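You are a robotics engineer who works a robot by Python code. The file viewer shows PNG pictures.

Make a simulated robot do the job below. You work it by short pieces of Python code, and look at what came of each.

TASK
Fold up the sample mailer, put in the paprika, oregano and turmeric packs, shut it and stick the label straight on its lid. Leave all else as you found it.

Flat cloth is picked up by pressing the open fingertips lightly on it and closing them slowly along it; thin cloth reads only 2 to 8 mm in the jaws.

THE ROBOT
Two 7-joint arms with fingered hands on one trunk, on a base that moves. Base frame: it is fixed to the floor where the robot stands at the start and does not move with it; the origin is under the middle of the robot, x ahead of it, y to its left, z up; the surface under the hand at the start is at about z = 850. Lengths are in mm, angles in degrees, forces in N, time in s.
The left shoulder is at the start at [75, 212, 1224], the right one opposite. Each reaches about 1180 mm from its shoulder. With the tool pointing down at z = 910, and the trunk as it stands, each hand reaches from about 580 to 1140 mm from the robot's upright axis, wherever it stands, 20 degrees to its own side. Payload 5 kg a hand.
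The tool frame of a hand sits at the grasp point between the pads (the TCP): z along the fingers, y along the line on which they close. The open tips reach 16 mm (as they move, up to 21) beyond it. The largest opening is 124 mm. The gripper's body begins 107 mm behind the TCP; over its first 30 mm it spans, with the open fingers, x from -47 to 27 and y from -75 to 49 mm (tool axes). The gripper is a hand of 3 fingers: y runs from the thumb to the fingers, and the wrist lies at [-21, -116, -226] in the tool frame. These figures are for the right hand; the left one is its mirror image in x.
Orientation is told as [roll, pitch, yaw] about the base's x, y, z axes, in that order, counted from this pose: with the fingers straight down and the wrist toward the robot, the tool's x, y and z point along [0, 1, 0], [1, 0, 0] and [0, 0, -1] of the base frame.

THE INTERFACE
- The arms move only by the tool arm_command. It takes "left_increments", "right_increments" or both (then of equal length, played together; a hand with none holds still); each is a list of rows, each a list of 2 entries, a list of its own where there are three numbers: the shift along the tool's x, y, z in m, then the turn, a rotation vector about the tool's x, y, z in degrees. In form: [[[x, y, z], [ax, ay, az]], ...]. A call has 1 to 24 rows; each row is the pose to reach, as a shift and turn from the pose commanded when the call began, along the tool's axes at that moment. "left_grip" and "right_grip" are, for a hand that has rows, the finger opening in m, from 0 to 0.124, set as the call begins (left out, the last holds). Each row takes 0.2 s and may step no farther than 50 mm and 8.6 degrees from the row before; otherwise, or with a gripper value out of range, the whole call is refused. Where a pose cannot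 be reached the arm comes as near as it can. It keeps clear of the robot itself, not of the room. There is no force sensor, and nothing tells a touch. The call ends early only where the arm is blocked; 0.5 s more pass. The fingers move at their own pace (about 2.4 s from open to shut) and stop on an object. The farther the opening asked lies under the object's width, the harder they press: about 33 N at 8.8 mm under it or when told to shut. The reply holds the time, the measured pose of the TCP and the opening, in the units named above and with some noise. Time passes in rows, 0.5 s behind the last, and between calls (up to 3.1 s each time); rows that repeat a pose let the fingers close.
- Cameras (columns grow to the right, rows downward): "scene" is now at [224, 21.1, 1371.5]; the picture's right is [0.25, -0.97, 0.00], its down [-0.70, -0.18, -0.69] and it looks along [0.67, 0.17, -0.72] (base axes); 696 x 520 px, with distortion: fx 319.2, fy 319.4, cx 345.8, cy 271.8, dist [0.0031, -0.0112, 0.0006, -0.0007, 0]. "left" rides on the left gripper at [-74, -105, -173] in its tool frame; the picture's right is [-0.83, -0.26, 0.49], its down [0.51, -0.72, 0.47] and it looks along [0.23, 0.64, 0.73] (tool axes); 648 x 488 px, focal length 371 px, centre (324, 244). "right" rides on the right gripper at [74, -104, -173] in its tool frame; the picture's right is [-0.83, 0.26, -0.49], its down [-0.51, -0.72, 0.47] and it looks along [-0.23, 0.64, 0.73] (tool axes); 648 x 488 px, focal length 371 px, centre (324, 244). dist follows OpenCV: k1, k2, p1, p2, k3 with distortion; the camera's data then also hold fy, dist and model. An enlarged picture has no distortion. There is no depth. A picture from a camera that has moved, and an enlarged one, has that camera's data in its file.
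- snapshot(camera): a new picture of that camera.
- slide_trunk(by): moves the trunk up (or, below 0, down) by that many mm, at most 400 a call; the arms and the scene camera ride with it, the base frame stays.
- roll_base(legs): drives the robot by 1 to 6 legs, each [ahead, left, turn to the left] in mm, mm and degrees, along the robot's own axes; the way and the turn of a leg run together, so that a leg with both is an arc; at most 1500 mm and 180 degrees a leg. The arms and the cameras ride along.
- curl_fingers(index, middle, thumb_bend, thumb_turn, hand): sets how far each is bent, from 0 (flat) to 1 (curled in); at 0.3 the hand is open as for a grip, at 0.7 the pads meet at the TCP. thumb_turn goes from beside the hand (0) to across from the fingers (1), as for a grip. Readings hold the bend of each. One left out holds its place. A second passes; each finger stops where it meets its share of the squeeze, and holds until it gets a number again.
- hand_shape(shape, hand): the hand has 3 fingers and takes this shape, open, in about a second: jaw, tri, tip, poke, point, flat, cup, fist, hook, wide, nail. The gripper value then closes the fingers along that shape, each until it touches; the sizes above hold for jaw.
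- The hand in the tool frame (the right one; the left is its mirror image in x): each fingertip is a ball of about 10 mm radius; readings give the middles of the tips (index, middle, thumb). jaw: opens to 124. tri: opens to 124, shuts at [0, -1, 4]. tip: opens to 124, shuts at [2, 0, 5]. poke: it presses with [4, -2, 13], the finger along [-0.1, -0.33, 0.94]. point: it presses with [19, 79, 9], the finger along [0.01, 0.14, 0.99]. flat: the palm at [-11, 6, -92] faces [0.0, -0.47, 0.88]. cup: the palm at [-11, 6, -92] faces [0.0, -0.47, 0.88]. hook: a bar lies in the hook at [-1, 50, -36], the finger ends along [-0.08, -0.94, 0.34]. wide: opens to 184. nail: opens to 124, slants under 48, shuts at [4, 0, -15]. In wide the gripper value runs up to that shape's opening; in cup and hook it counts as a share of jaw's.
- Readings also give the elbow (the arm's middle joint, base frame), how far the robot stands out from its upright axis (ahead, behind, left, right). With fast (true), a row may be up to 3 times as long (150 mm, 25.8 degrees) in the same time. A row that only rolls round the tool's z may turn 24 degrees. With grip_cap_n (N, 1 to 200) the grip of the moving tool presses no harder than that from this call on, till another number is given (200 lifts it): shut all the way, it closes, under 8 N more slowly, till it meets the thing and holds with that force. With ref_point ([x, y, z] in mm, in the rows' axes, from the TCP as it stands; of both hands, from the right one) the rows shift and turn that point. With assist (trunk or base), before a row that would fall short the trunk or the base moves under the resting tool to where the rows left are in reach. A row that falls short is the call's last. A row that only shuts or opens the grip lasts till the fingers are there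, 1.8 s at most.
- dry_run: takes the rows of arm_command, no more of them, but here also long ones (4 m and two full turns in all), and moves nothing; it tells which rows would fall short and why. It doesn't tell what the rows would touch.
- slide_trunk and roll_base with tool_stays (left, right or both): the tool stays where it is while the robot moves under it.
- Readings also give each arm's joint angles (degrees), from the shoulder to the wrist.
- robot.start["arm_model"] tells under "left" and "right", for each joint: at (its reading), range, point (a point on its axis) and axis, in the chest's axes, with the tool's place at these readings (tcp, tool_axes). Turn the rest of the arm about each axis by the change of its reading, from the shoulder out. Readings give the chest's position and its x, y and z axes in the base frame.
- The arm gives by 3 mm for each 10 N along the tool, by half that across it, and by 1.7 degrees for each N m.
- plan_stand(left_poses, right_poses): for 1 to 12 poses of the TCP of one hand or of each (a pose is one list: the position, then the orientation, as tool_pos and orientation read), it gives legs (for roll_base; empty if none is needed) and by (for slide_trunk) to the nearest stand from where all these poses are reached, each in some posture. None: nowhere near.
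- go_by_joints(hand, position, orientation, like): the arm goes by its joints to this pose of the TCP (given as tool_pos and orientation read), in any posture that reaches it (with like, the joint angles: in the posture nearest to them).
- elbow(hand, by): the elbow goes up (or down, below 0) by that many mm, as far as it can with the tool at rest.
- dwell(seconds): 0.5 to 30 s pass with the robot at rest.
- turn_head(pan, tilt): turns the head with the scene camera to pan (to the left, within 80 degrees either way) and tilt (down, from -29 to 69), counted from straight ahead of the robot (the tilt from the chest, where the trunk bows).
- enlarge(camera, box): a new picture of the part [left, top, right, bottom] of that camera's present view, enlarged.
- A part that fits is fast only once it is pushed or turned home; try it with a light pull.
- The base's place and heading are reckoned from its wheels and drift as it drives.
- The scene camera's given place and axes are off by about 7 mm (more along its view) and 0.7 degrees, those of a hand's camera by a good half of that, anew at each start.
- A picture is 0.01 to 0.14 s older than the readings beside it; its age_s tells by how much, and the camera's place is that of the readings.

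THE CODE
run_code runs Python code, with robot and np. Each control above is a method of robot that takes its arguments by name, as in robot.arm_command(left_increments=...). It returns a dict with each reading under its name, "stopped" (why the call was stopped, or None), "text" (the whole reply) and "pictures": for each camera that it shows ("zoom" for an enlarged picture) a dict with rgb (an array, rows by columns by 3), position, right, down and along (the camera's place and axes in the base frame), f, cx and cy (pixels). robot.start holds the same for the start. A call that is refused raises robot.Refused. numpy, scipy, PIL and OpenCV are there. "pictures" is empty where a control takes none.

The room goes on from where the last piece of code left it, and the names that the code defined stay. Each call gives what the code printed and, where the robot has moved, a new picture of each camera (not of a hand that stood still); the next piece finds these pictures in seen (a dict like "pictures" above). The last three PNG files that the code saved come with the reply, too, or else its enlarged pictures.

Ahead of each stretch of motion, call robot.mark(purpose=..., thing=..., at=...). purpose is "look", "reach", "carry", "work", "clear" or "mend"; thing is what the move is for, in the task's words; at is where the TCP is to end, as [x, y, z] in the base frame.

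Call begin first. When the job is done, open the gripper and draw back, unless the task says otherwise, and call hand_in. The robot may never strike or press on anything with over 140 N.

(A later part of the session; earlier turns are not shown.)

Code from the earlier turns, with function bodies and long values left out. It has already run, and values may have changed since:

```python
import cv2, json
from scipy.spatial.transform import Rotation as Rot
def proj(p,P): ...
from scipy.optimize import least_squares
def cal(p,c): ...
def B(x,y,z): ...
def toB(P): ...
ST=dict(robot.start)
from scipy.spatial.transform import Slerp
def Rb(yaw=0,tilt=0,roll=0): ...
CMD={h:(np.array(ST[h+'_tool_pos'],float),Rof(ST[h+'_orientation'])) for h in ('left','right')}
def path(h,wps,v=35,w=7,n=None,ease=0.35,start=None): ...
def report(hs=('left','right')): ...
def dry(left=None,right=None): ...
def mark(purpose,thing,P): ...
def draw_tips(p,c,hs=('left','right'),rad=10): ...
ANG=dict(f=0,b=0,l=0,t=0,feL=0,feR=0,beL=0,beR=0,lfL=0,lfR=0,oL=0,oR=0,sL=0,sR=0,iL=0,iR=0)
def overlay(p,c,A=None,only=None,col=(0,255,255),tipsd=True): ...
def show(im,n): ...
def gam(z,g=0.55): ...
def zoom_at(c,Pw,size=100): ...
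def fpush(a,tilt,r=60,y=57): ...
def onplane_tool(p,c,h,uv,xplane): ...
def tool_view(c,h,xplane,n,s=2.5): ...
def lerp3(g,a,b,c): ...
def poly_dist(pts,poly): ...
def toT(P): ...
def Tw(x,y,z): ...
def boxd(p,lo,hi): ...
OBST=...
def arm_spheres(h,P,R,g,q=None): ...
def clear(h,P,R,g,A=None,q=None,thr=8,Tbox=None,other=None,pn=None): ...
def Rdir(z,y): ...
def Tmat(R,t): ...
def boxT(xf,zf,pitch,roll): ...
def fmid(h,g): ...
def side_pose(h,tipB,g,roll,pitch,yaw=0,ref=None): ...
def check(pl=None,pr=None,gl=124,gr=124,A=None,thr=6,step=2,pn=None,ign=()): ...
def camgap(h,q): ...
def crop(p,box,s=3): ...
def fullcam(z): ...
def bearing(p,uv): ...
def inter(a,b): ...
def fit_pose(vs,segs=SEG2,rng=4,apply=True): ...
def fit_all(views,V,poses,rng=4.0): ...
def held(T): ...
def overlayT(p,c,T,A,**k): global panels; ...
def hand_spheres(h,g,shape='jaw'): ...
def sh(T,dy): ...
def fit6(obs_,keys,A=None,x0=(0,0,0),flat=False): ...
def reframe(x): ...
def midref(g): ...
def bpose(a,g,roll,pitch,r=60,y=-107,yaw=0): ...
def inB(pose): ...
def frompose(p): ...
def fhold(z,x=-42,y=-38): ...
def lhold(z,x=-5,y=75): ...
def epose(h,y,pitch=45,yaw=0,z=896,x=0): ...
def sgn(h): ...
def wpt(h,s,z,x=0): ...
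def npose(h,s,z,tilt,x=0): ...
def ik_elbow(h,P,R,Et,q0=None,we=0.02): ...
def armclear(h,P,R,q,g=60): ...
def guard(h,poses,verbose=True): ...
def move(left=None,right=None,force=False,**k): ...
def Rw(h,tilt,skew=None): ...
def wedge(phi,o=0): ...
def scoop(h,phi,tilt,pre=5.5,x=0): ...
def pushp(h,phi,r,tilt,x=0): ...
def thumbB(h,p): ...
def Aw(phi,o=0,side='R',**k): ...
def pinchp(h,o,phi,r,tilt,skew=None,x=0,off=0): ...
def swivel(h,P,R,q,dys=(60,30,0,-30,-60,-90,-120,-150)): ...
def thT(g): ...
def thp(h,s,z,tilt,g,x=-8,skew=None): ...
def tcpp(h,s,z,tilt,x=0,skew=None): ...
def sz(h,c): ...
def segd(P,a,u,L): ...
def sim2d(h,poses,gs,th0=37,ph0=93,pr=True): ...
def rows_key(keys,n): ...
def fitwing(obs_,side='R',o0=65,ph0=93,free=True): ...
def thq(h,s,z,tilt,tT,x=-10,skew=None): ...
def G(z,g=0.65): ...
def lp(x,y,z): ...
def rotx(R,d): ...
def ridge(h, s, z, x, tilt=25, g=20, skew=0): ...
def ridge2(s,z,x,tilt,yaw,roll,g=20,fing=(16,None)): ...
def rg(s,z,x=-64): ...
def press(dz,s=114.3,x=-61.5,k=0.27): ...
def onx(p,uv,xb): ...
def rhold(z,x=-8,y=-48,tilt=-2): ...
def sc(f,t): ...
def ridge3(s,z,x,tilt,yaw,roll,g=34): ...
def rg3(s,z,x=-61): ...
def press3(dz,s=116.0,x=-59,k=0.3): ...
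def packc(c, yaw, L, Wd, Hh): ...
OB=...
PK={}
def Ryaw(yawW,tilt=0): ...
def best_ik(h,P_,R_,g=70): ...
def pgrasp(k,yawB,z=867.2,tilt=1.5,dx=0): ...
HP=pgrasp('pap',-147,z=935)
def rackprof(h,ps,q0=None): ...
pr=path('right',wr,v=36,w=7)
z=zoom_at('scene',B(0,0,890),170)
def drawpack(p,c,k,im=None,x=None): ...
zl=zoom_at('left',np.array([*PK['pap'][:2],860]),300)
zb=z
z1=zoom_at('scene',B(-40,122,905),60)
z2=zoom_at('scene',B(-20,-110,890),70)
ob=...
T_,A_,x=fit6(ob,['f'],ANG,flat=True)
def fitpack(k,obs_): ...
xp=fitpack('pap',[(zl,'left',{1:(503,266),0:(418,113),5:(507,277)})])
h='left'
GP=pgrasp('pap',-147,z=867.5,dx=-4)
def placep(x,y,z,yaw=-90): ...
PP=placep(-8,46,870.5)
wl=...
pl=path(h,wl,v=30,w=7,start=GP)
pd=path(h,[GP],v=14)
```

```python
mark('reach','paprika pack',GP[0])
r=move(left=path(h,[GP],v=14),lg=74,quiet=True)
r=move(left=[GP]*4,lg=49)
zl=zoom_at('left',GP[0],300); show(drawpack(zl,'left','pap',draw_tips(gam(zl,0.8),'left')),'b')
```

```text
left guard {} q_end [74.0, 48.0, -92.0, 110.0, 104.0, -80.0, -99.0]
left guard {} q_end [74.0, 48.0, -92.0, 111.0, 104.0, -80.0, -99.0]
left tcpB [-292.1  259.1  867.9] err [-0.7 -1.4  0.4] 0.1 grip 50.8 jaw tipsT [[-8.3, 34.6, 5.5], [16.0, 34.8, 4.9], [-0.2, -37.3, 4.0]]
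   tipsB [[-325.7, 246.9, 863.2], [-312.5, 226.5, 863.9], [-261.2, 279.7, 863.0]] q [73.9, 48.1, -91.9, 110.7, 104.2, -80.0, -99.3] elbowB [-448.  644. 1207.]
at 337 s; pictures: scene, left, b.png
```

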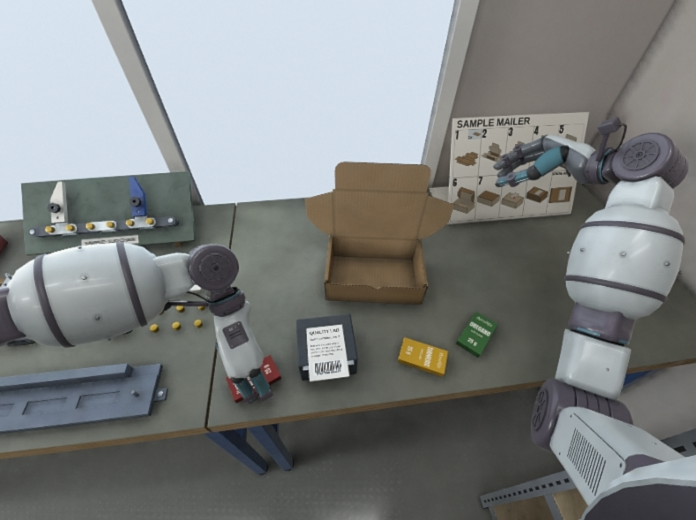

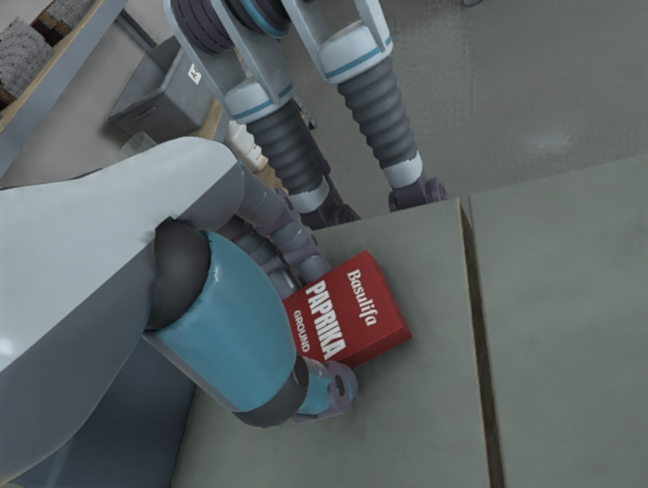

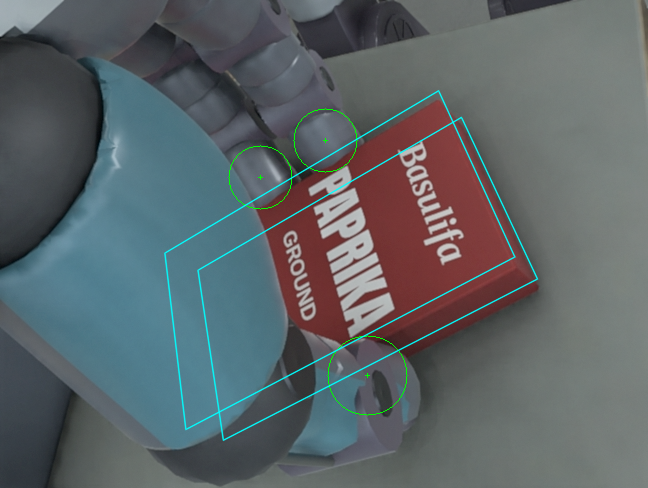

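```python
PP=placep(-8,0,869.8)
wl=[(GP[0]+np.array([0,0,60]),GP[1]),(B(-220,266,985),Rb(-133,1.5)),(B(-95,150,992),Rb(-105,1.5)),(B(-16,10,975),Rb(-90,1.5)),placep(-8,0,935),placep(-8,0,880)]
pl=path(h,wl,v=32,w=7)+[placep(-8,0,874),PP]
check(pl=pl,gl=55,gr=34,thr=12,step=1,ign=('paprika','/table','/base'))
mark('carry','paprika pack',PP[0])
r=move(left=pl)
```

```text
n 24 {}
   left [78.0, 17.0, -89.0, 77.0, 99.0, -51.0, -51.0] elbow [-284.  441. 1185.]
left guard {} q_end [78.0, 17.0, -89.0, 77.0, 99.0, -51.0, -51.0]
left tcpB [-13.5   1.  870.8] err [-1.5  1.   1. ] 0.2 grip 50.5 jaw tipsT [[-8.1, 33.9, 4.9], [15.6, 33.7, 5.1], [-0.2, -37.3, 4.0]]
   tipsB [[-21.7, -33.0, 866.9], [2.0, -32.9, 866.6], [-13.6, 38.2, 865.8]] q [78.0, 16.8, -89.9, 77.2, 100.0, -51.2, -51.4] elbowB [-284.  440. 1188.]
at 342 s; pictures: scene, left
```

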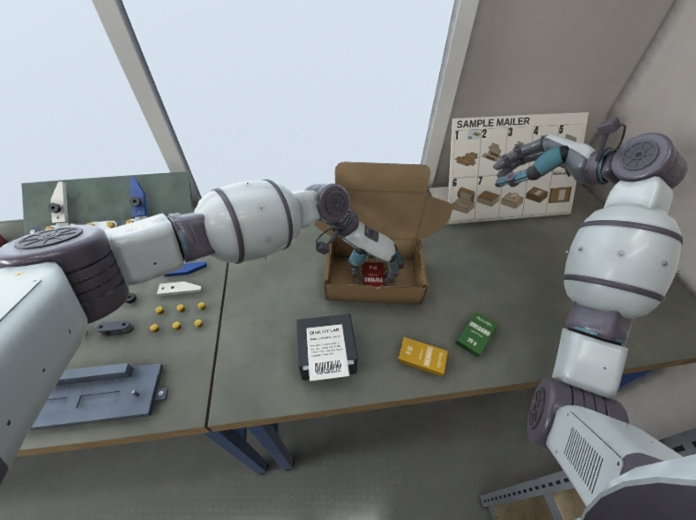

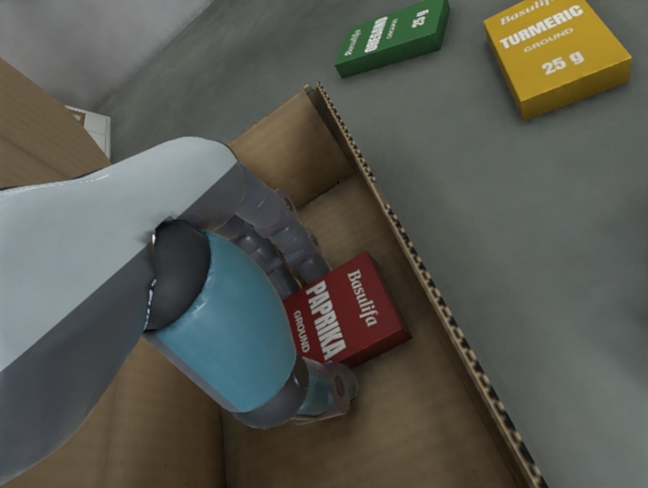

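```python
HO=pgrasp('ore',-127,z=930,dx=-4)
wl=[placep(-8,0,925),placep(-22,-12,965),(B(-105,-140,975),Rb(-112,1.5)),HO]
pl=[PP,PP]+path(h,wl,v=30,w=7)
check(pl=pl,gl=78,gr=34,thr=14,step=1,ign=('/table','/base'))
mark('reach','oregano pack',HO[0])
r=move(left=pl,lg=78)
zl=zoom_at('left',np.array([*PK['ore'][:2],860]),300); show(drawpack(zl,'left','ore',draw_tips(gam(zl,0.8),'left')),'b')
```

```text
n 17 {}
   left [80.0, -6.0, -92.0, 75.0, 104.0, -65.0, -64.0] elbow [-241.  254. 1201.]
left guard {} q_end [80.0, -6.0, -92.0, 75.0, 104.0, -65.0, -64.0]
left tcpB [-162.8 -236.5  929.8] err [-0.1  1.6 -0.2] 0.4 grip 77.3 jaw tipsT [[-8.7, 47.9, 5.1], [16.4, 48.6, 4.6], [0.6, -50.3, 2.6]]
   tipsB [[-198.4, -269.9, 925.9], [-178.7, -285.4, 926.3], [-132.4, -196.6, 926.0]] q [80.0, -6.3, -91.7, 74.7, 104.3, -65.4, -63.6] elbowB [-240.  249. 1198.]
at 347 s; pictures: scene, left, b.png
```

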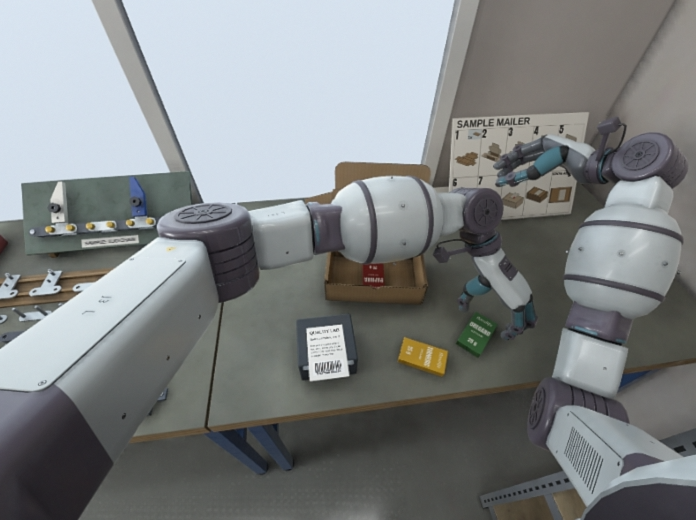

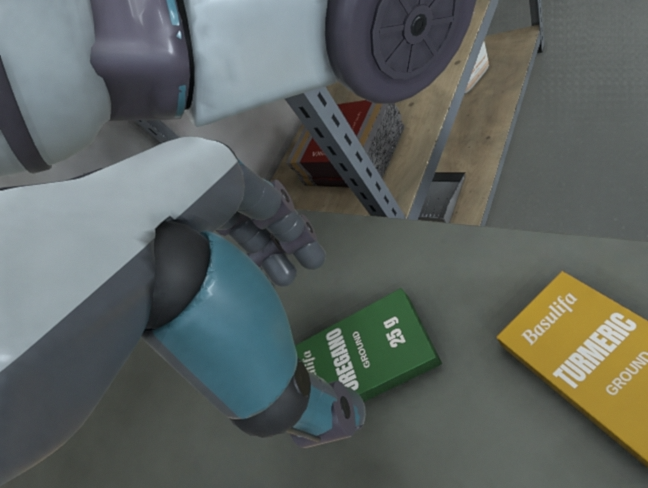

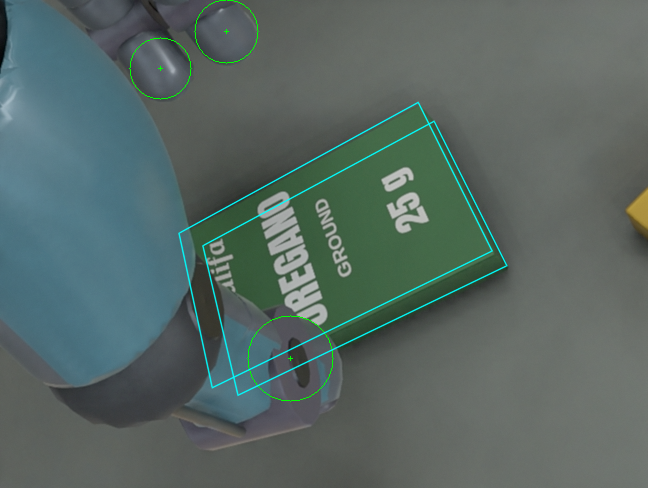

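```python
GO=pgrasp('ore',-127,z=867.7,dx=-4)
r=move(left=path(h,[GO],v=14),lg=74,quiet=True)
r=move(left=[GO]*4,lg=49)
assert 47<ST['left_grip_width']<58
PO=placep(-8,0,886.0)
wl=[(GO[0]+np.array([0,0,55]),GO[1]),(B(-135,-175,975),Rb(-116,1.5)),(B(-60,-60,990),Rb(-98,1.5)),(B(-15,-4,975),Rb(-90,1.5)),placep(-8,0,940),placep(-8,0,896)]
pl=path(h,wl,v=30,w=7)+[placep(-8,0,890),PO]
mark('carry','oregano pack',PO[0])
r=move(left=pl)
```

```text
left guard {} q_end [76.0, -7.0, -94.0, 70.0, 103.0, -63.0, -68.0]
left guard {} q_end [76.0, -7.0, -94.0, 71.0, 103.0, -63.0, -68.0]
left tcpB [-162.2 -236.7  867.4] err [ 0.5  1.4 -0.3] 0.3 grip 49.8 jaw tipsT [[-9.3, 35.3, 5.4], [15.3, 35.6, 5.6], [-0.3, -36.7, 3.7]]
   tipsB [[-190.8, -259.6, 862.9], [-171.2, -274.5, 862.6], [-140.7, -207.1, 862.8]] q [76.1, -7.1, -93.7, 70.6, 102.7, -63.5, -67.6] elbowB [-251.  241. 1169.]
left guard {} q_end [79.0, 17.0, -89.0, 78.0, 99.0, -52.0, -50.0]
left tcpB [-13.3  -0.  887.1] err [-1.3 -0.   1.1] 0.4 grip 50.8 jaw tipsT [[-9.0, 34.7, 5.4], [15.3, 35.6, 5.6], [0.4, -36.8, 2.8]]
   tipsB [[-22.5, -34.8, 882.5], [1.8, -35.8, 882.3], [-12.7, 36.7, 883.5]] q [79.2, 17.1, -89.5, 78.4, 99.8, -52.1, -49.8] elbowB [-281.  446. 1195.]
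at 355 s; pictures: scene, left
```

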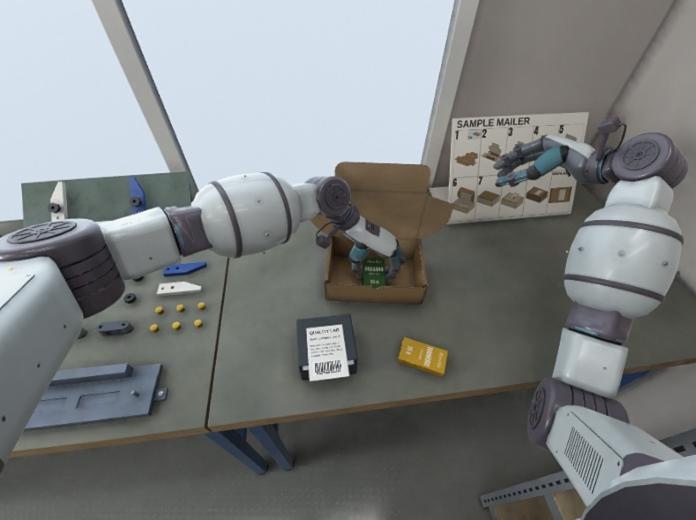

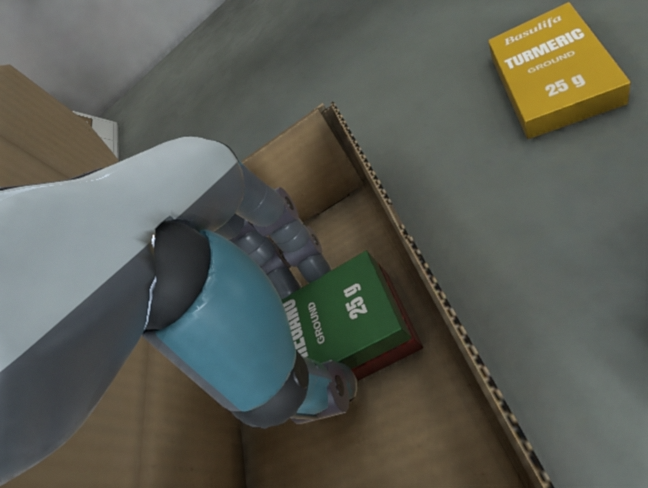

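```python
HT=pgrasp('tur',-18,z=930,dx=-4); GT=pgrasp('tur',-18,z=867.7,dx=-4)
wl=[placep(-8,0,940),(B(-35,-10,972),Rb(-78,1.5)),(B(-140,-65,978),Rb(-42,1.5)),HT]
pl=[PO,PO]+path(h,wl,v=30,w=7)
check(pl=pl+path(h,[GT],v=14,start=HT),gl=78,gr=34,thr=30,step=1,ign=('/table','/base','turmeric','oregano'))
guard(h,pl+[GT]); dry(left=pl+[GT])
```

```text
n 23 {'L:wrist/l': (19.0, 0), 'L:wrist/t': (17.0, 0), 'L:wrist/lfL': (21.0, 0)}
   left [64.0, 12.0, -95.0, 116.0, 15.0, -85.0, 76.0] elbow [-330.  391. 1078.]
left guard {} q_end [64.0, 12.0, -95.0, 116.0, 15.0, -85.0, 76.0]
every row is in reach
left fingertips at the last pose, as now bent (base frame): [[565.0, 10.0, 864.0], [572.0, 34.0, 864.0], [498.0, 33.0, 864.0]]
at 355 s; pictures: scene
```

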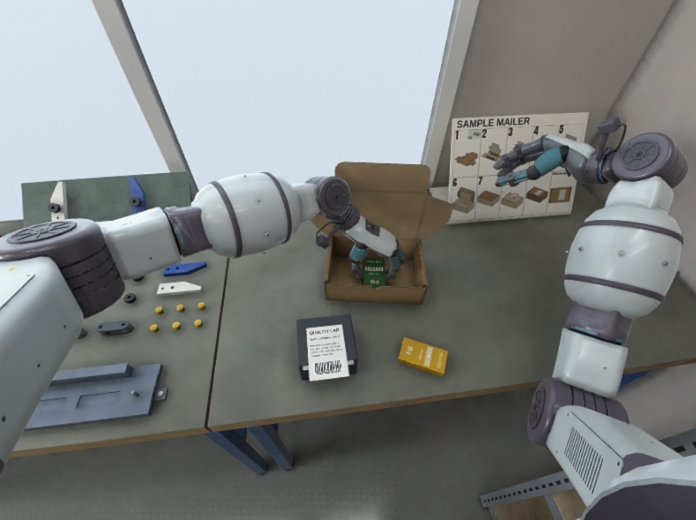

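```python
mark('reach','turmeric pack',HT[0])
r=move(left=pl,lg=78)
zl=zoom_at('left',np.array([*PK['tur'][:2],860]),300); show(drawpack(zl,'left','tur',draw_tips(gam(zl,0.8),'left')),'b')
```

```text
left guard {} q_end [67.0, 11.0, -92.0, 120.0, 19.0, -90.0, 76.0]
left tcpB [-224.6 -110.2  930.2] err [-1.4 -0.7  0.2] 0.1 grip 76.7 jaw tipsT [[-8.6, 47.6, 4.9], [16.2, 48.4, 5.4], [0.3, -50.3, 3.2]]
   tipsB [[-181.8, -132.9, 926.4], [-173.5, -109.6, 926.0], [-272.4, -94.7, 925.8]] q [72.1, 10.6, -96.0, 120.4, 22.3, -88.9, 80.8] elbowB [-291.  386. 1133.]
at 360 s; pictures: scene, left, b.png
```

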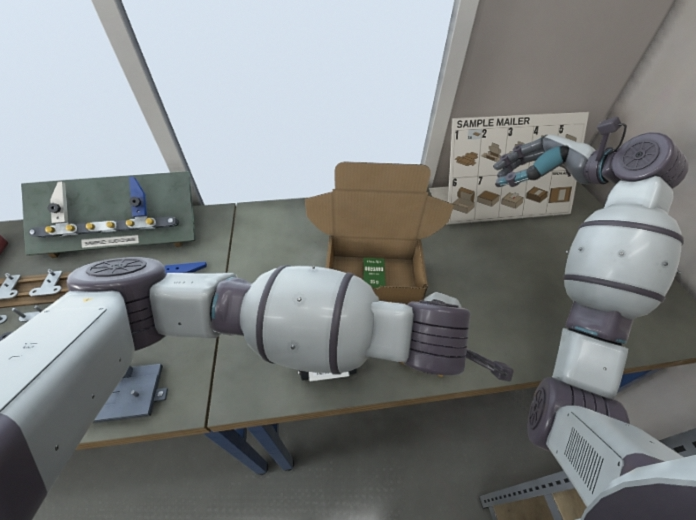

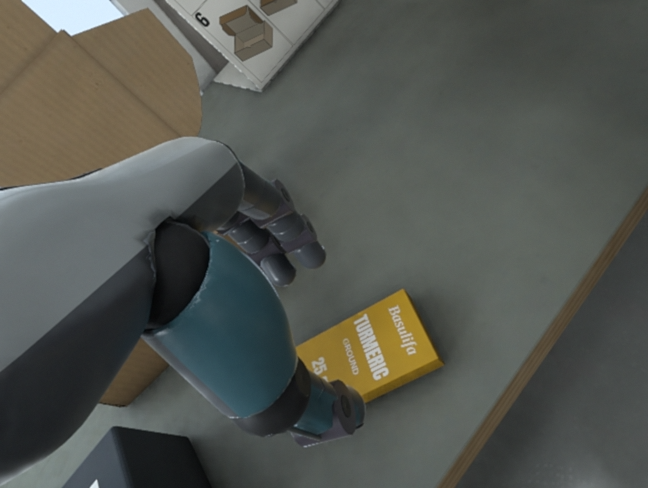

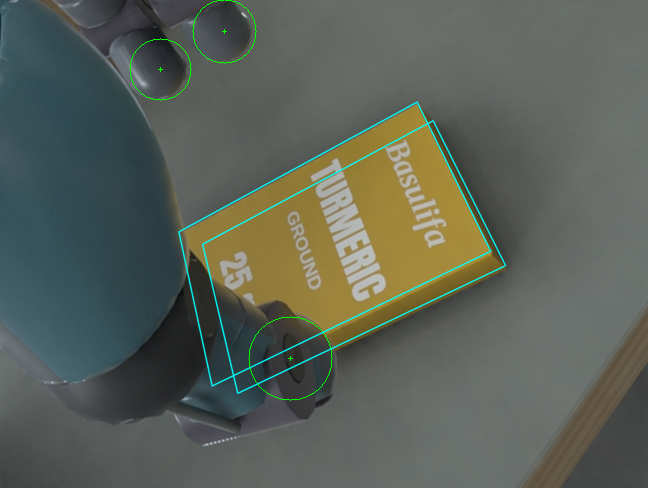

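```python
print(ANG, PK)
print(toB(CMD['left'][0]) if isinstance(CMD['left'],tuple) else CMD['left'])
```

```text
{'f': 84, 'b': 89, 'l': 1, 't': 0, 'feL': 88, 'feR': 91, 'beL': 88, 'beR': 88, 'lfL': 0, 'lfR': 0, 'oL': 90, 'oR': 90, 'sL': 86, 'sR': 76, 'iL': 94, 'iR': 104} {'tur': array([ 535.16383506,   29.30963506, -101.87552939,   99.46603947,
         55.66189245,   16.19332982]), 'ore': array([611.01924129, -98.42096648, -30.60276157,  99.61563416,
        55.60752016,  15.92603373]), 'pap': array([431.59003269, 383.54171685, 129.10488329,  99.5512405 ,
        54.23886212,  17.6051506 ])}
[-223.22110329 -109.58846288  930.        ]
at 360 s; pictures: none, as the robot has not moved
```

```python
h='left'
mark('reach','turmeric pack',GT[0])
move(left=path(h,[GT],v=14),lg=74,quiet=True)
move(left=[GT]*4,lg=49,quiet=True); report(['left'])
```

```text
left guard {} q_end [69.0, 11.0, -100.0, 116.0, 17.0, -84.0, 82.0]
left guard {} q_end [69.0, 11.0, -100.0, 116.0, 17.0, -84.0, 82.0]
left tcpB [-224.1 -108.1  868.2] err [-0.9  1.5  0.5] 0.1 grip 50.5 jaw tipsT [[-8.7, 33.3, 5.4], [16.2, 33.6, 4.9], [-0.1, -38.5, 2.8]]
   tipsB [[-194.9, -126.5, 863.6], [-187.1, -102.9, 864.2], [-260.7, -96.5, 864.5]] q [68.8, 11.2, -100.1, 116.0, 17.2, -83.8, 81.8] elbowB [-304.  391. 1108.]
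at 364 s; pictures: scene, left
```

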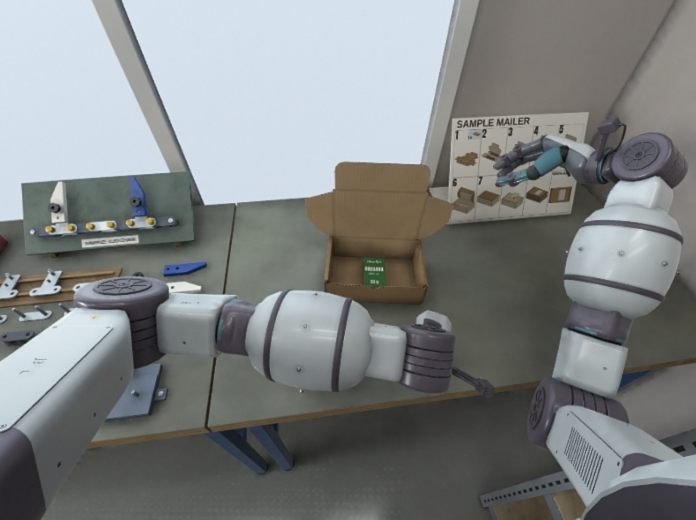

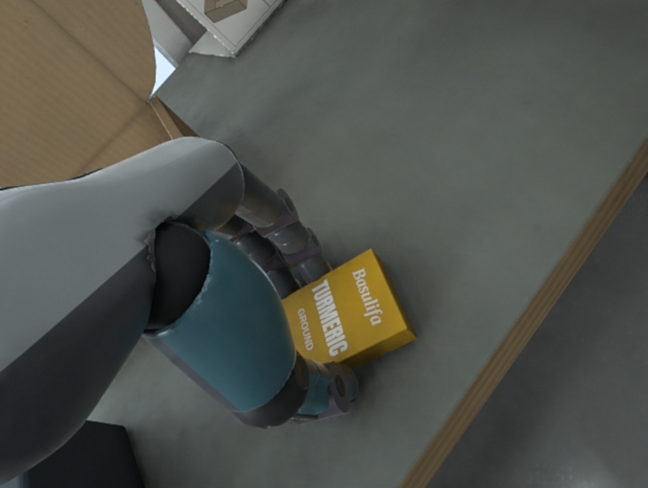

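```python
PL=placep(-8,0,902.3)
UP=(GT[0]+[0,0,55],GT[1])
Rm=Slerp([0,1],Rot.from_matrix([GT[1],PL[1]]))
M1=(B(-195,-90,972),Rm(0.15).as_matrix()); M2=(B(-110,-40,988),Rm(0.6).as_matrix()); M3=(B(-25,-3,975),Rm(0.97).as_matrix())
A1=placep(-8,0,940)
pl=path(h,[UP,M1,M2,M3,A1],v=26,w=6)
check(pl=pl,gl=51,gr=34,A=ANG)
print(len(pl))
```

```text
n 19 {'L:index_tip/turmeric': (-3.0, 0), 'L:middle_tip/turmeric': (-3.0, 0), 'L:thumb_tip/turmeric': (-4.0, 0)}
   left [80.0, 18.0, -85.0, 82.0, 98.0, -56.0, -46.0] elbow [-281.  453. 1208.]
19
at 364 s; pictures: none, as the robot has not moved
```

```python
mark('carry','turmeric pack',PL[0])
move(left=pl,quiet=True); report(['left'])
for k in ('turmeric','oregano','paprika'):
    pass
print(OBST.keys() if isinstance(OBST,dict) else type(OBST))
```

```text
left guard {} q_end [82.0, 18.0, -88.0, 82.0, 100.0, -54.0, -46.0]
left tcpB [-1.100e+01  7.000e-01  9.412e+02] err [1.  0.7 1.2] 0.4 grip 51.0 jaw tipsT [[-8.7, 33.3, 5.4], [14.7, 33.8, 4.2], [-0.1, -38.5, 2.8]]
   tipsB [[-19.5, -32.8, 936.7], [3.9, -33.1, 938.0], [-11.3, 39.1, 937.3]] q [84.4, 18.6, -91.3, 82.2, 102.7, -51.7, -46.6] elbowB [-273.  459. 1239.]
dict_keys(['table', 'holder', 'window', 'turmeric', 'oregano', 'paprika', 'lefttable', 'rack', 'label'])
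at 368 s; pictures: scene, left
```

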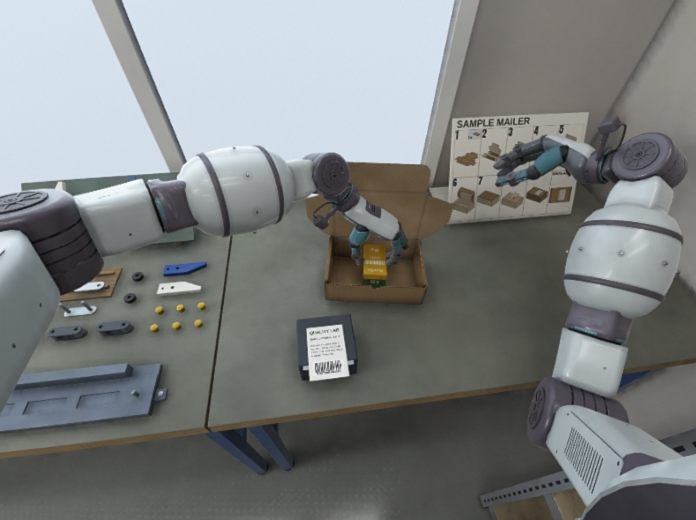

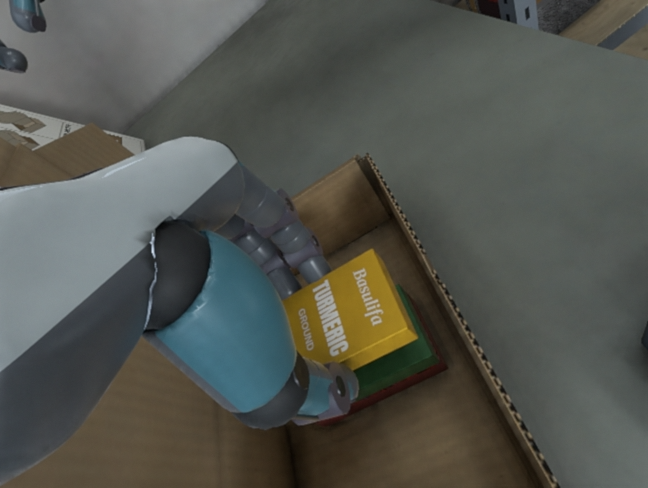

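```python
move(left=path(h,[placep(-8,0,912)],v=16)+path(h,[placep(-8,0,906),placep(-8,0,901.8)],v=6,start=placep(-8,0,912),ease=0),quiet=True); report(['left'])
```

```text
left guard {} q_end [82.0, 18.0, -92.0, 79.0, 102.0, -51.0, -49.0]
left tcpB [-1.240e+01  4.000e-01  9.034e+02] err [-0.4  0.4  1.6] 0.6 grip 51.3 jaw tipsT [[-8.7, 33.3, 5.4], [14.6, 34.1, 2.9], [-0.1, -38.5, 2.8]]
   tipsB [[-20.8, -33.1, 898.9], [2.5, -33.7, 901.6], [-12.7, 38.8, 899.5]] q [81.9, 17.7, -92.1, 79.8, 102.1, -50.2, -48.9] elbowB [-276.  450. 1215.]
at 370 s; pictures: scene, left
```

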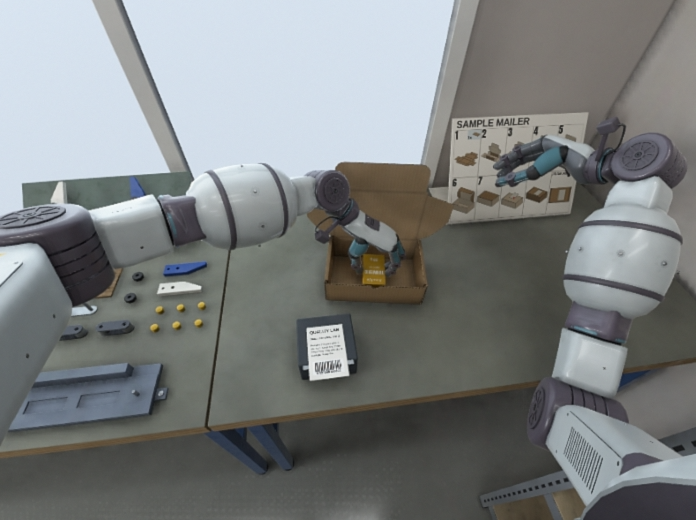

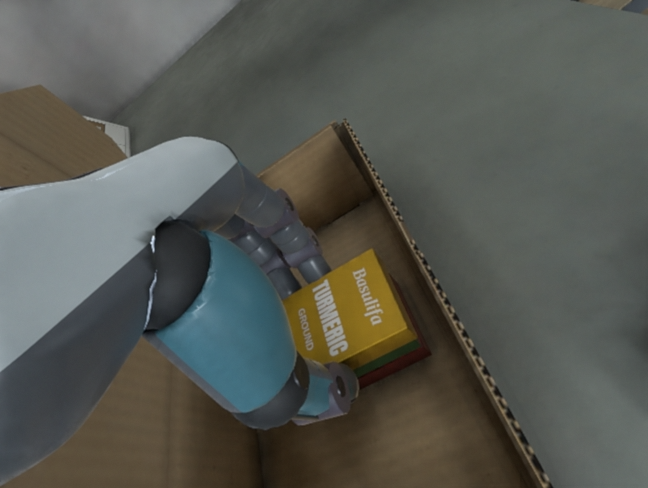

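```python
for k in ('turmeric','oregano','paprika'): OBST.pop(k,None)
UPP=placep(-8,-12,955)
mark('clear','turmeric pack',UPP[0])
P0=CMD[h]
move(left=[P0]*3+path(h,[placep(-8,0,925),UPP],v=20),lg=76,quiet=True); report(['left'])
zs=zoom_at('scene',B(0,0,930),190); show(G(zs,0.8),'a')
```

```text
left guard {} q_end [85.0, 17.0, -91.0, 82.0, 103.0, -52.0, -46.0]
left tcpB [-11.3 -11.1 955. ] err [0.7 0.9 0. ] 0.4 grip 73.7 jaw tipsT [[-8.9, 48.4, 5.2], [15.4, 46.2, 4.8], [0.2, -48.3, 3.9]]
   tipsB [[-20.5, -59.6, 951.1], [3.8, -57.5, 951.4], [-10.9, 37.1, 949.8]] q [85.3, 17.4, -90.9, 81.9, 103.1, -52.8, -45.7] elbowB [-265.  450. 1242.]
at 373 s; pictures: scene, left, a.png
```

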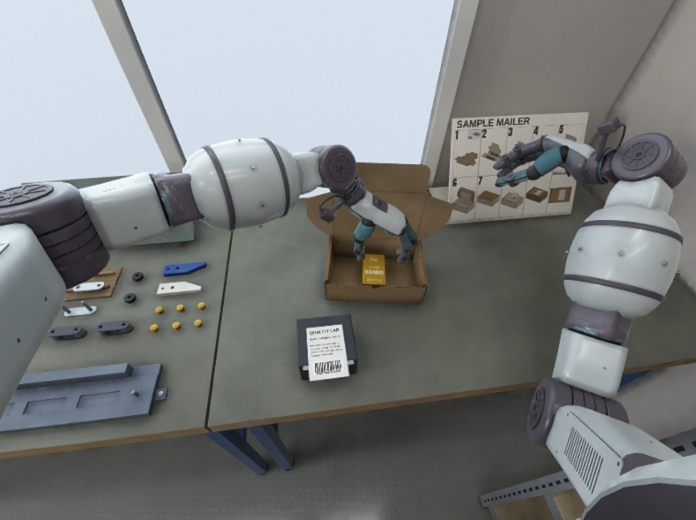

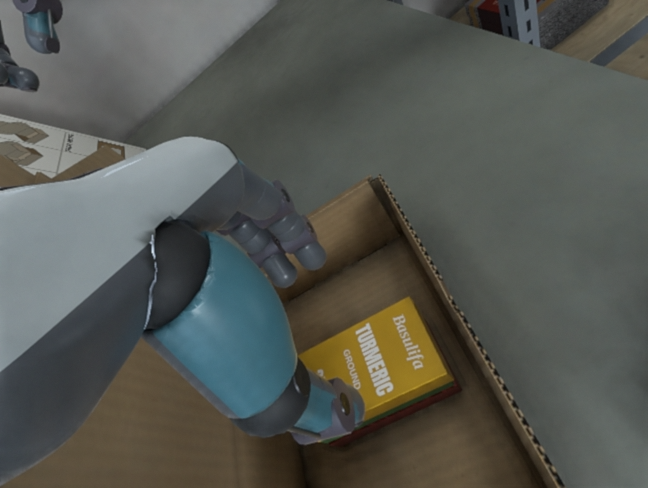

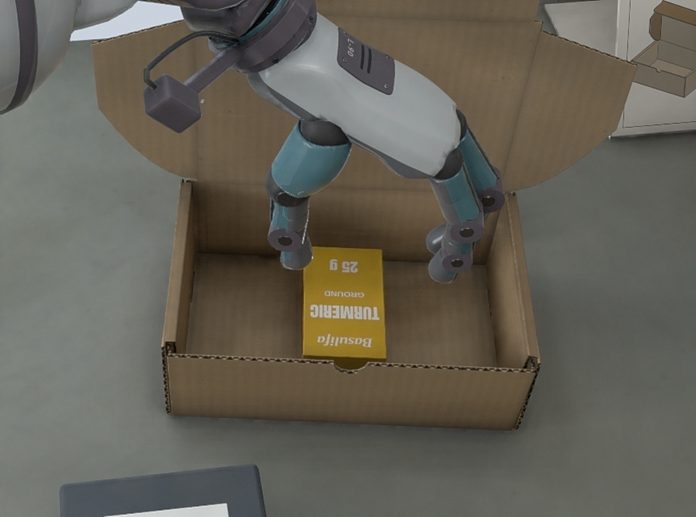

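```python
zs=zoom_at('scene',B(0,0,950),230); show(overlay(zs,'scene',ANG),'a')
zl=zoom_at('left',B(-60,-110,920),160); show(overlay(zl,'left',ANG),'b')
show(G(zl,0.7),'c')
```

```text
at 373 s; pictures: a.png, b.png, c.png
```

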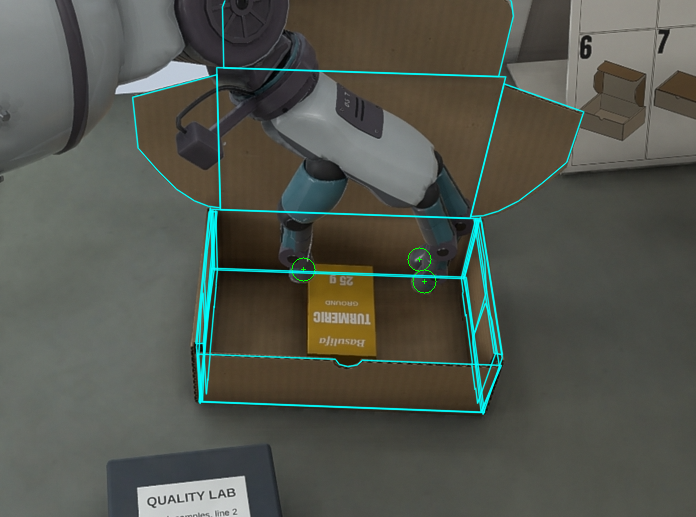

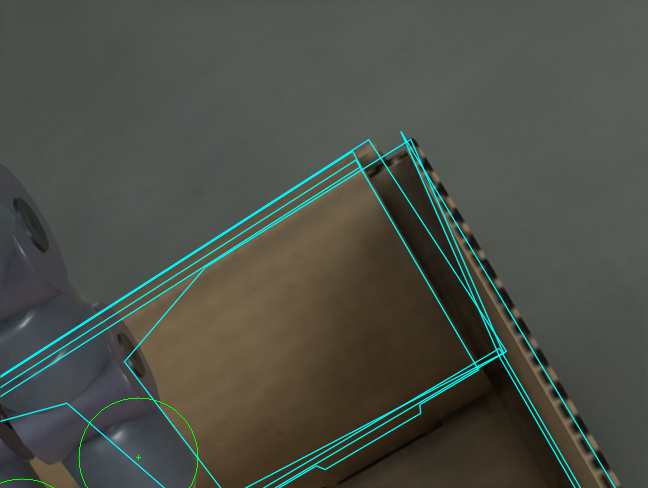

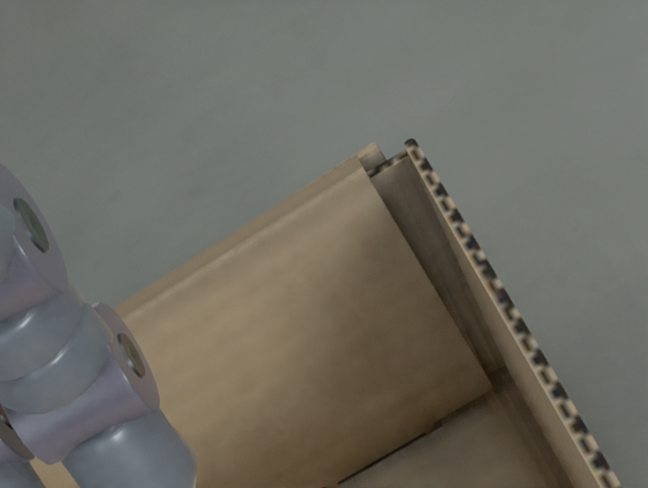

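```python
z1=zoom_at('scene',B(-70,-115,915),45); show(G(z1,0.7),'a')
z2=zoom_at('scene',B(-70,115,915),45); show(G(z2,0.7),'b')
z3=zoom_at('right',B(-20,-115,915),260); show(G(z3,0.7),'c')
```

```text
at 373 s; pictures: a.png, b.png, c.png
```

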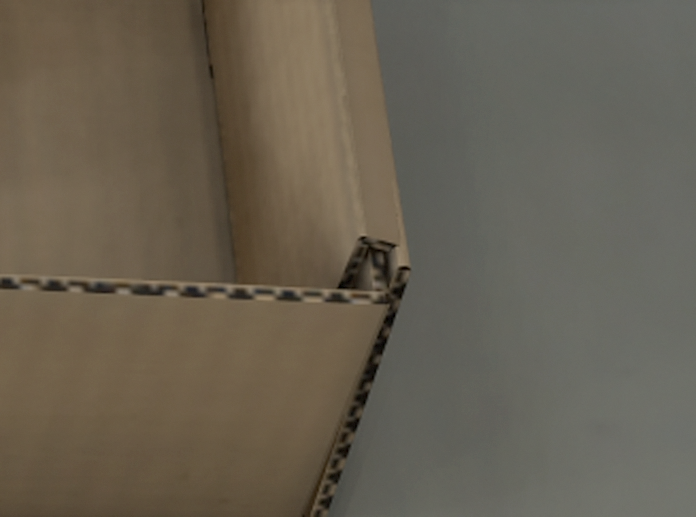

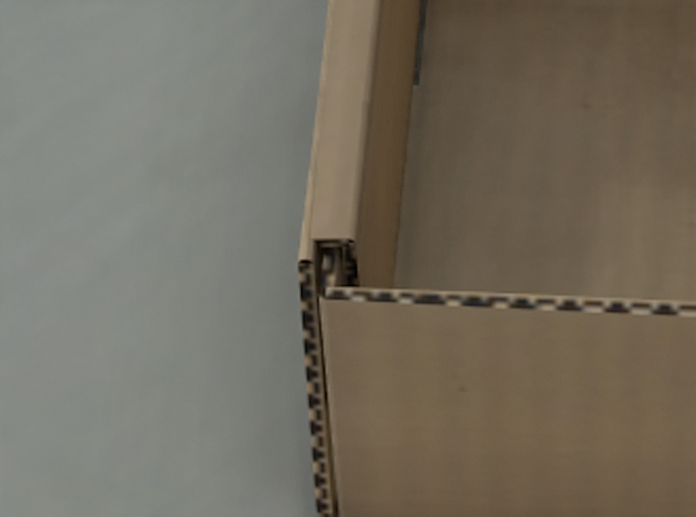

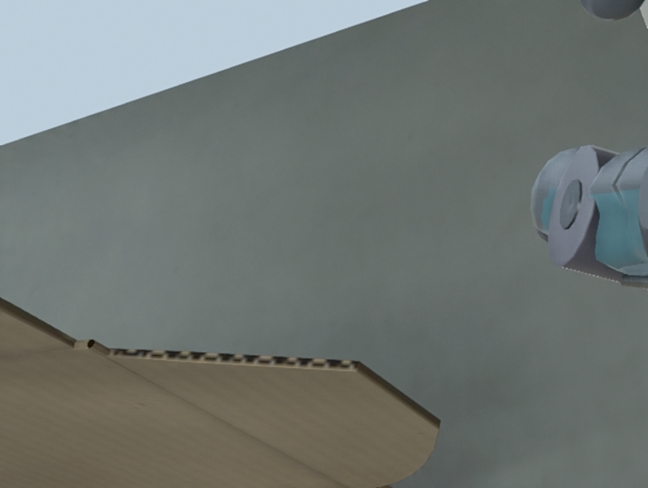

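```python
R1=ridge('left',114.5,952,-6,tilt=20,g=24)
pl=path(h,[(0.5*(CMD[h][0]+R1[0])+[0,0,8],Slerp([0,1],Rot.from_matrix([CMD[h][1],R1[1]]))(0.5).as_matrix()),R1],v=14,w=4)
check(pl=pl,gl=[76,24],gr=34,A=ANG); print(len(pl))
mark('reach','mailer right side wall',R1[0])
move(left=pl,lg=24,quiet=True); report(['left'])
zl=zoom_at('left',B(-10,-114,935),260); show(overlay(gam(zl,0.7),'left',ANG,only=['sR','iR']),'a')
zs=zoom_at('scene',B(-10,-114,935),70); show(overlay(gam(zs,0.7),'scene',ANG,only=['sR']),'b')
```

```text
n 7 {}
   left [75.0, 14.0, -82.0, 78.0, 111.0, -46.0, -59.0] elbow [-285.  420. 1165.]
7
left guard {} q_end [75.0, 14.0, -82.0, 78.0, 111.0, -46.0, -59.0]
left tcpB [ -9.9 -91.7 950.7] err [0.1 0.5 1.7] 0.2 grip 25.4 jaw tipsT [[-9.5, 21.4, 4.3], [13.8, 21.1, 5.4], [-0.4, -21.6, 2.5]]
   tipsB [[-19.3, -113.3, 954.0], [4.0, -113.3, 952.8], [-10.3, -72.2, 941.0]] q [75.1, 14.5, -82.0, 77.7, 111.7, -45.8, -58.7] elbowB [-286.  424. 1169.]
at 374 s; pictures: scene, left, a.png, b.png
```

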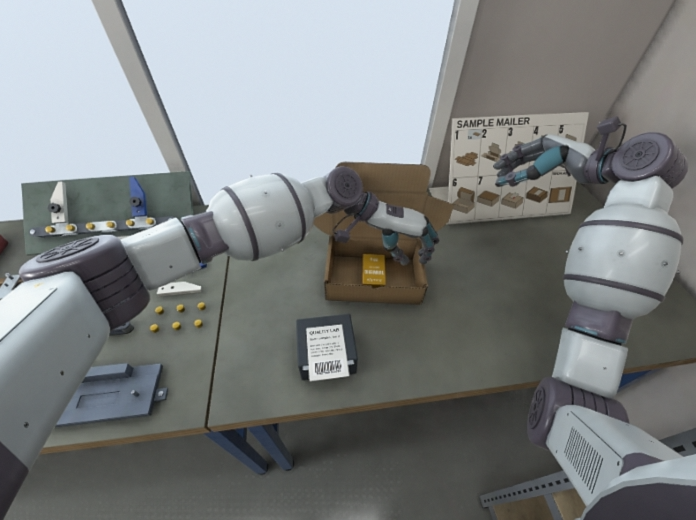

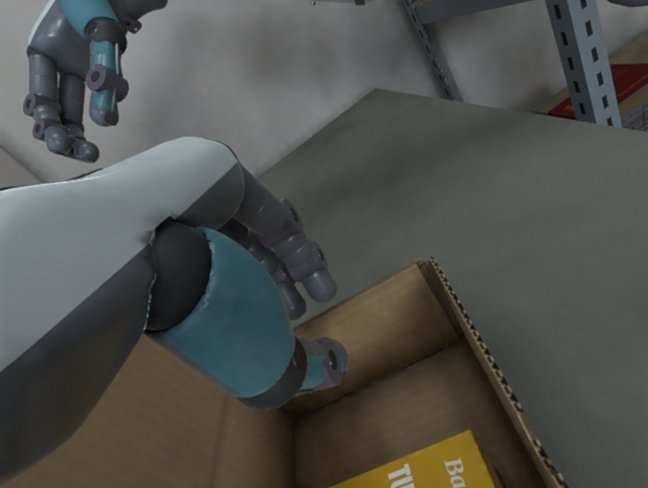

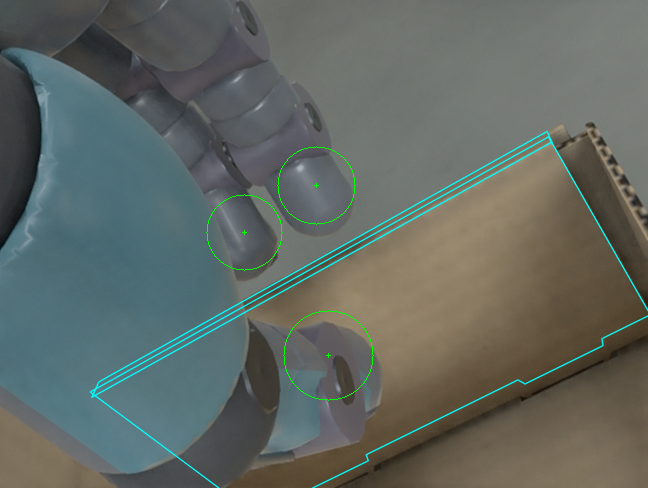

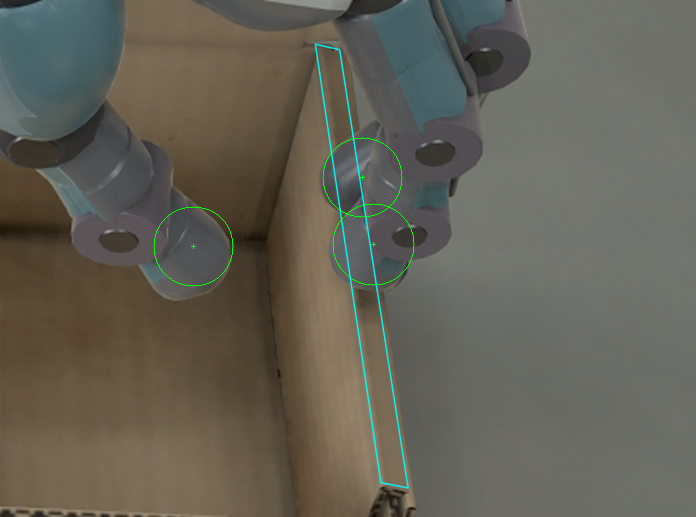

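```python
def rp(z,s0=116.5,zc=942): return ridge('left',s0-0.3*max(0,zc-z),z,-6,tilt=20,g=24)
mark('work','mailer right side wall',rp(928)[0])
move(left=[rp(z) for z in (947,942,938,934,931,928)],quiet=True); report(['left'])
z1=zoom_at('scene',B(-50,-115,925),60); show(G(z1,0.7),'a')
zl=zoom_at('left',B(-10,-114,915),300); show(G(zl,0.7),'b')
```

```text
left guard {} q_end [73.0, 14.0, -82.0, 76.0, 112.0, -46.0, -61.0]
left tcpB [-12.5 -91.7 937.5] err [-2.5 -1.7 12.5] 1.1 grip 27.6 jaw tipsT [[-8.0, 23.1, 4.7], [15.8, 23.4, 3.3], [-0.4, -21.6, 2.5]]
   tipsB [[-20.5, -114.9, 941.3], [3.3, -114.7, 943.0], [-12.8, -72.4, 927.4]] q [72.9, 14.3, -80.8, 76.7, 111.9, -45.6, -61.5] elbowB [-289.  419. 1157.]
at 376 s; pictures: scene, left, a.png, b.png
```

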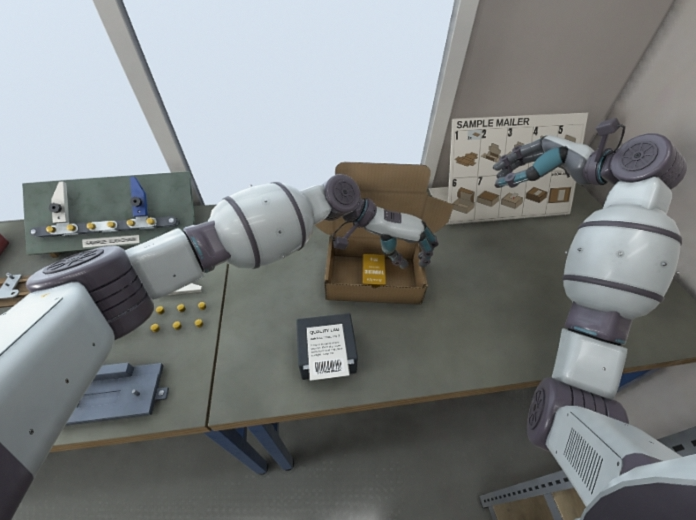

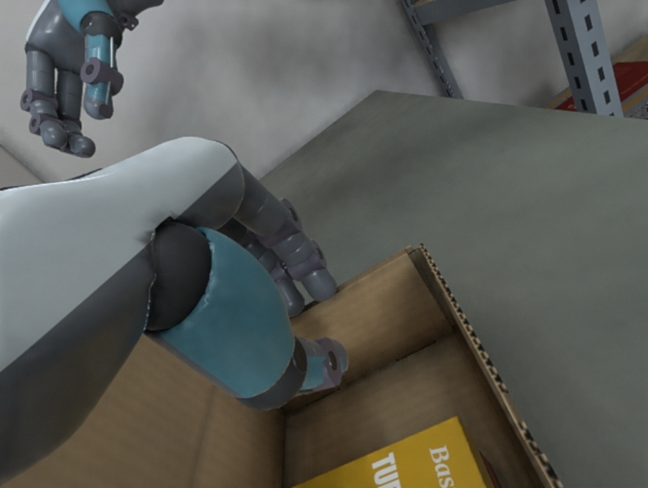

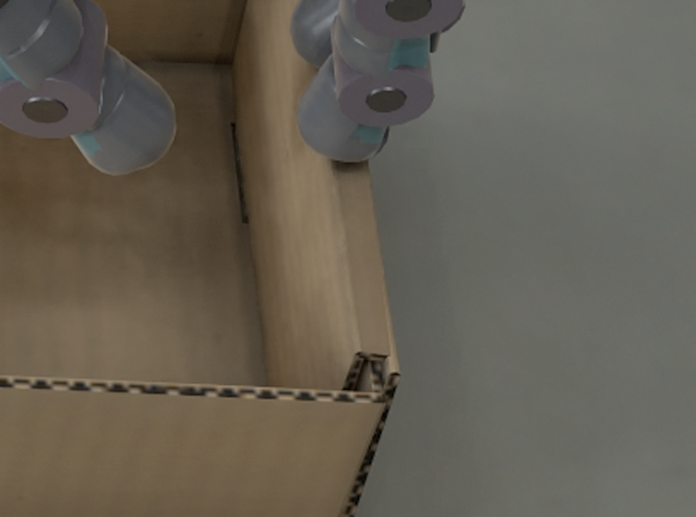

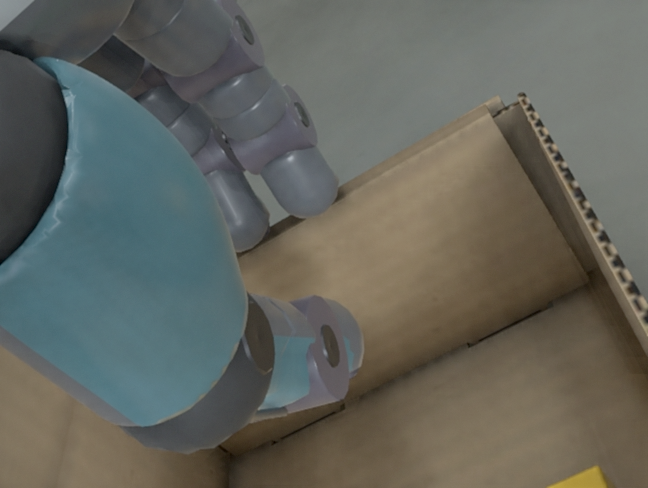

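```python
print(ST['right_fingertips'],ST['right_joint angles'],toB(CMD['right'][0]))
```

```text
[[8.9, 28.0, 5.0], [-16.2, 25.8, 5.5], [-0.1, -27.3, 4.0]] [33.6, 21.9, 28.2, 100.4, 50.3, -85.4, 28.0] [ 111.85780082 -275.91242364 1112.57115044]
at 376 s; pictures: none, as the robot has not moved
```

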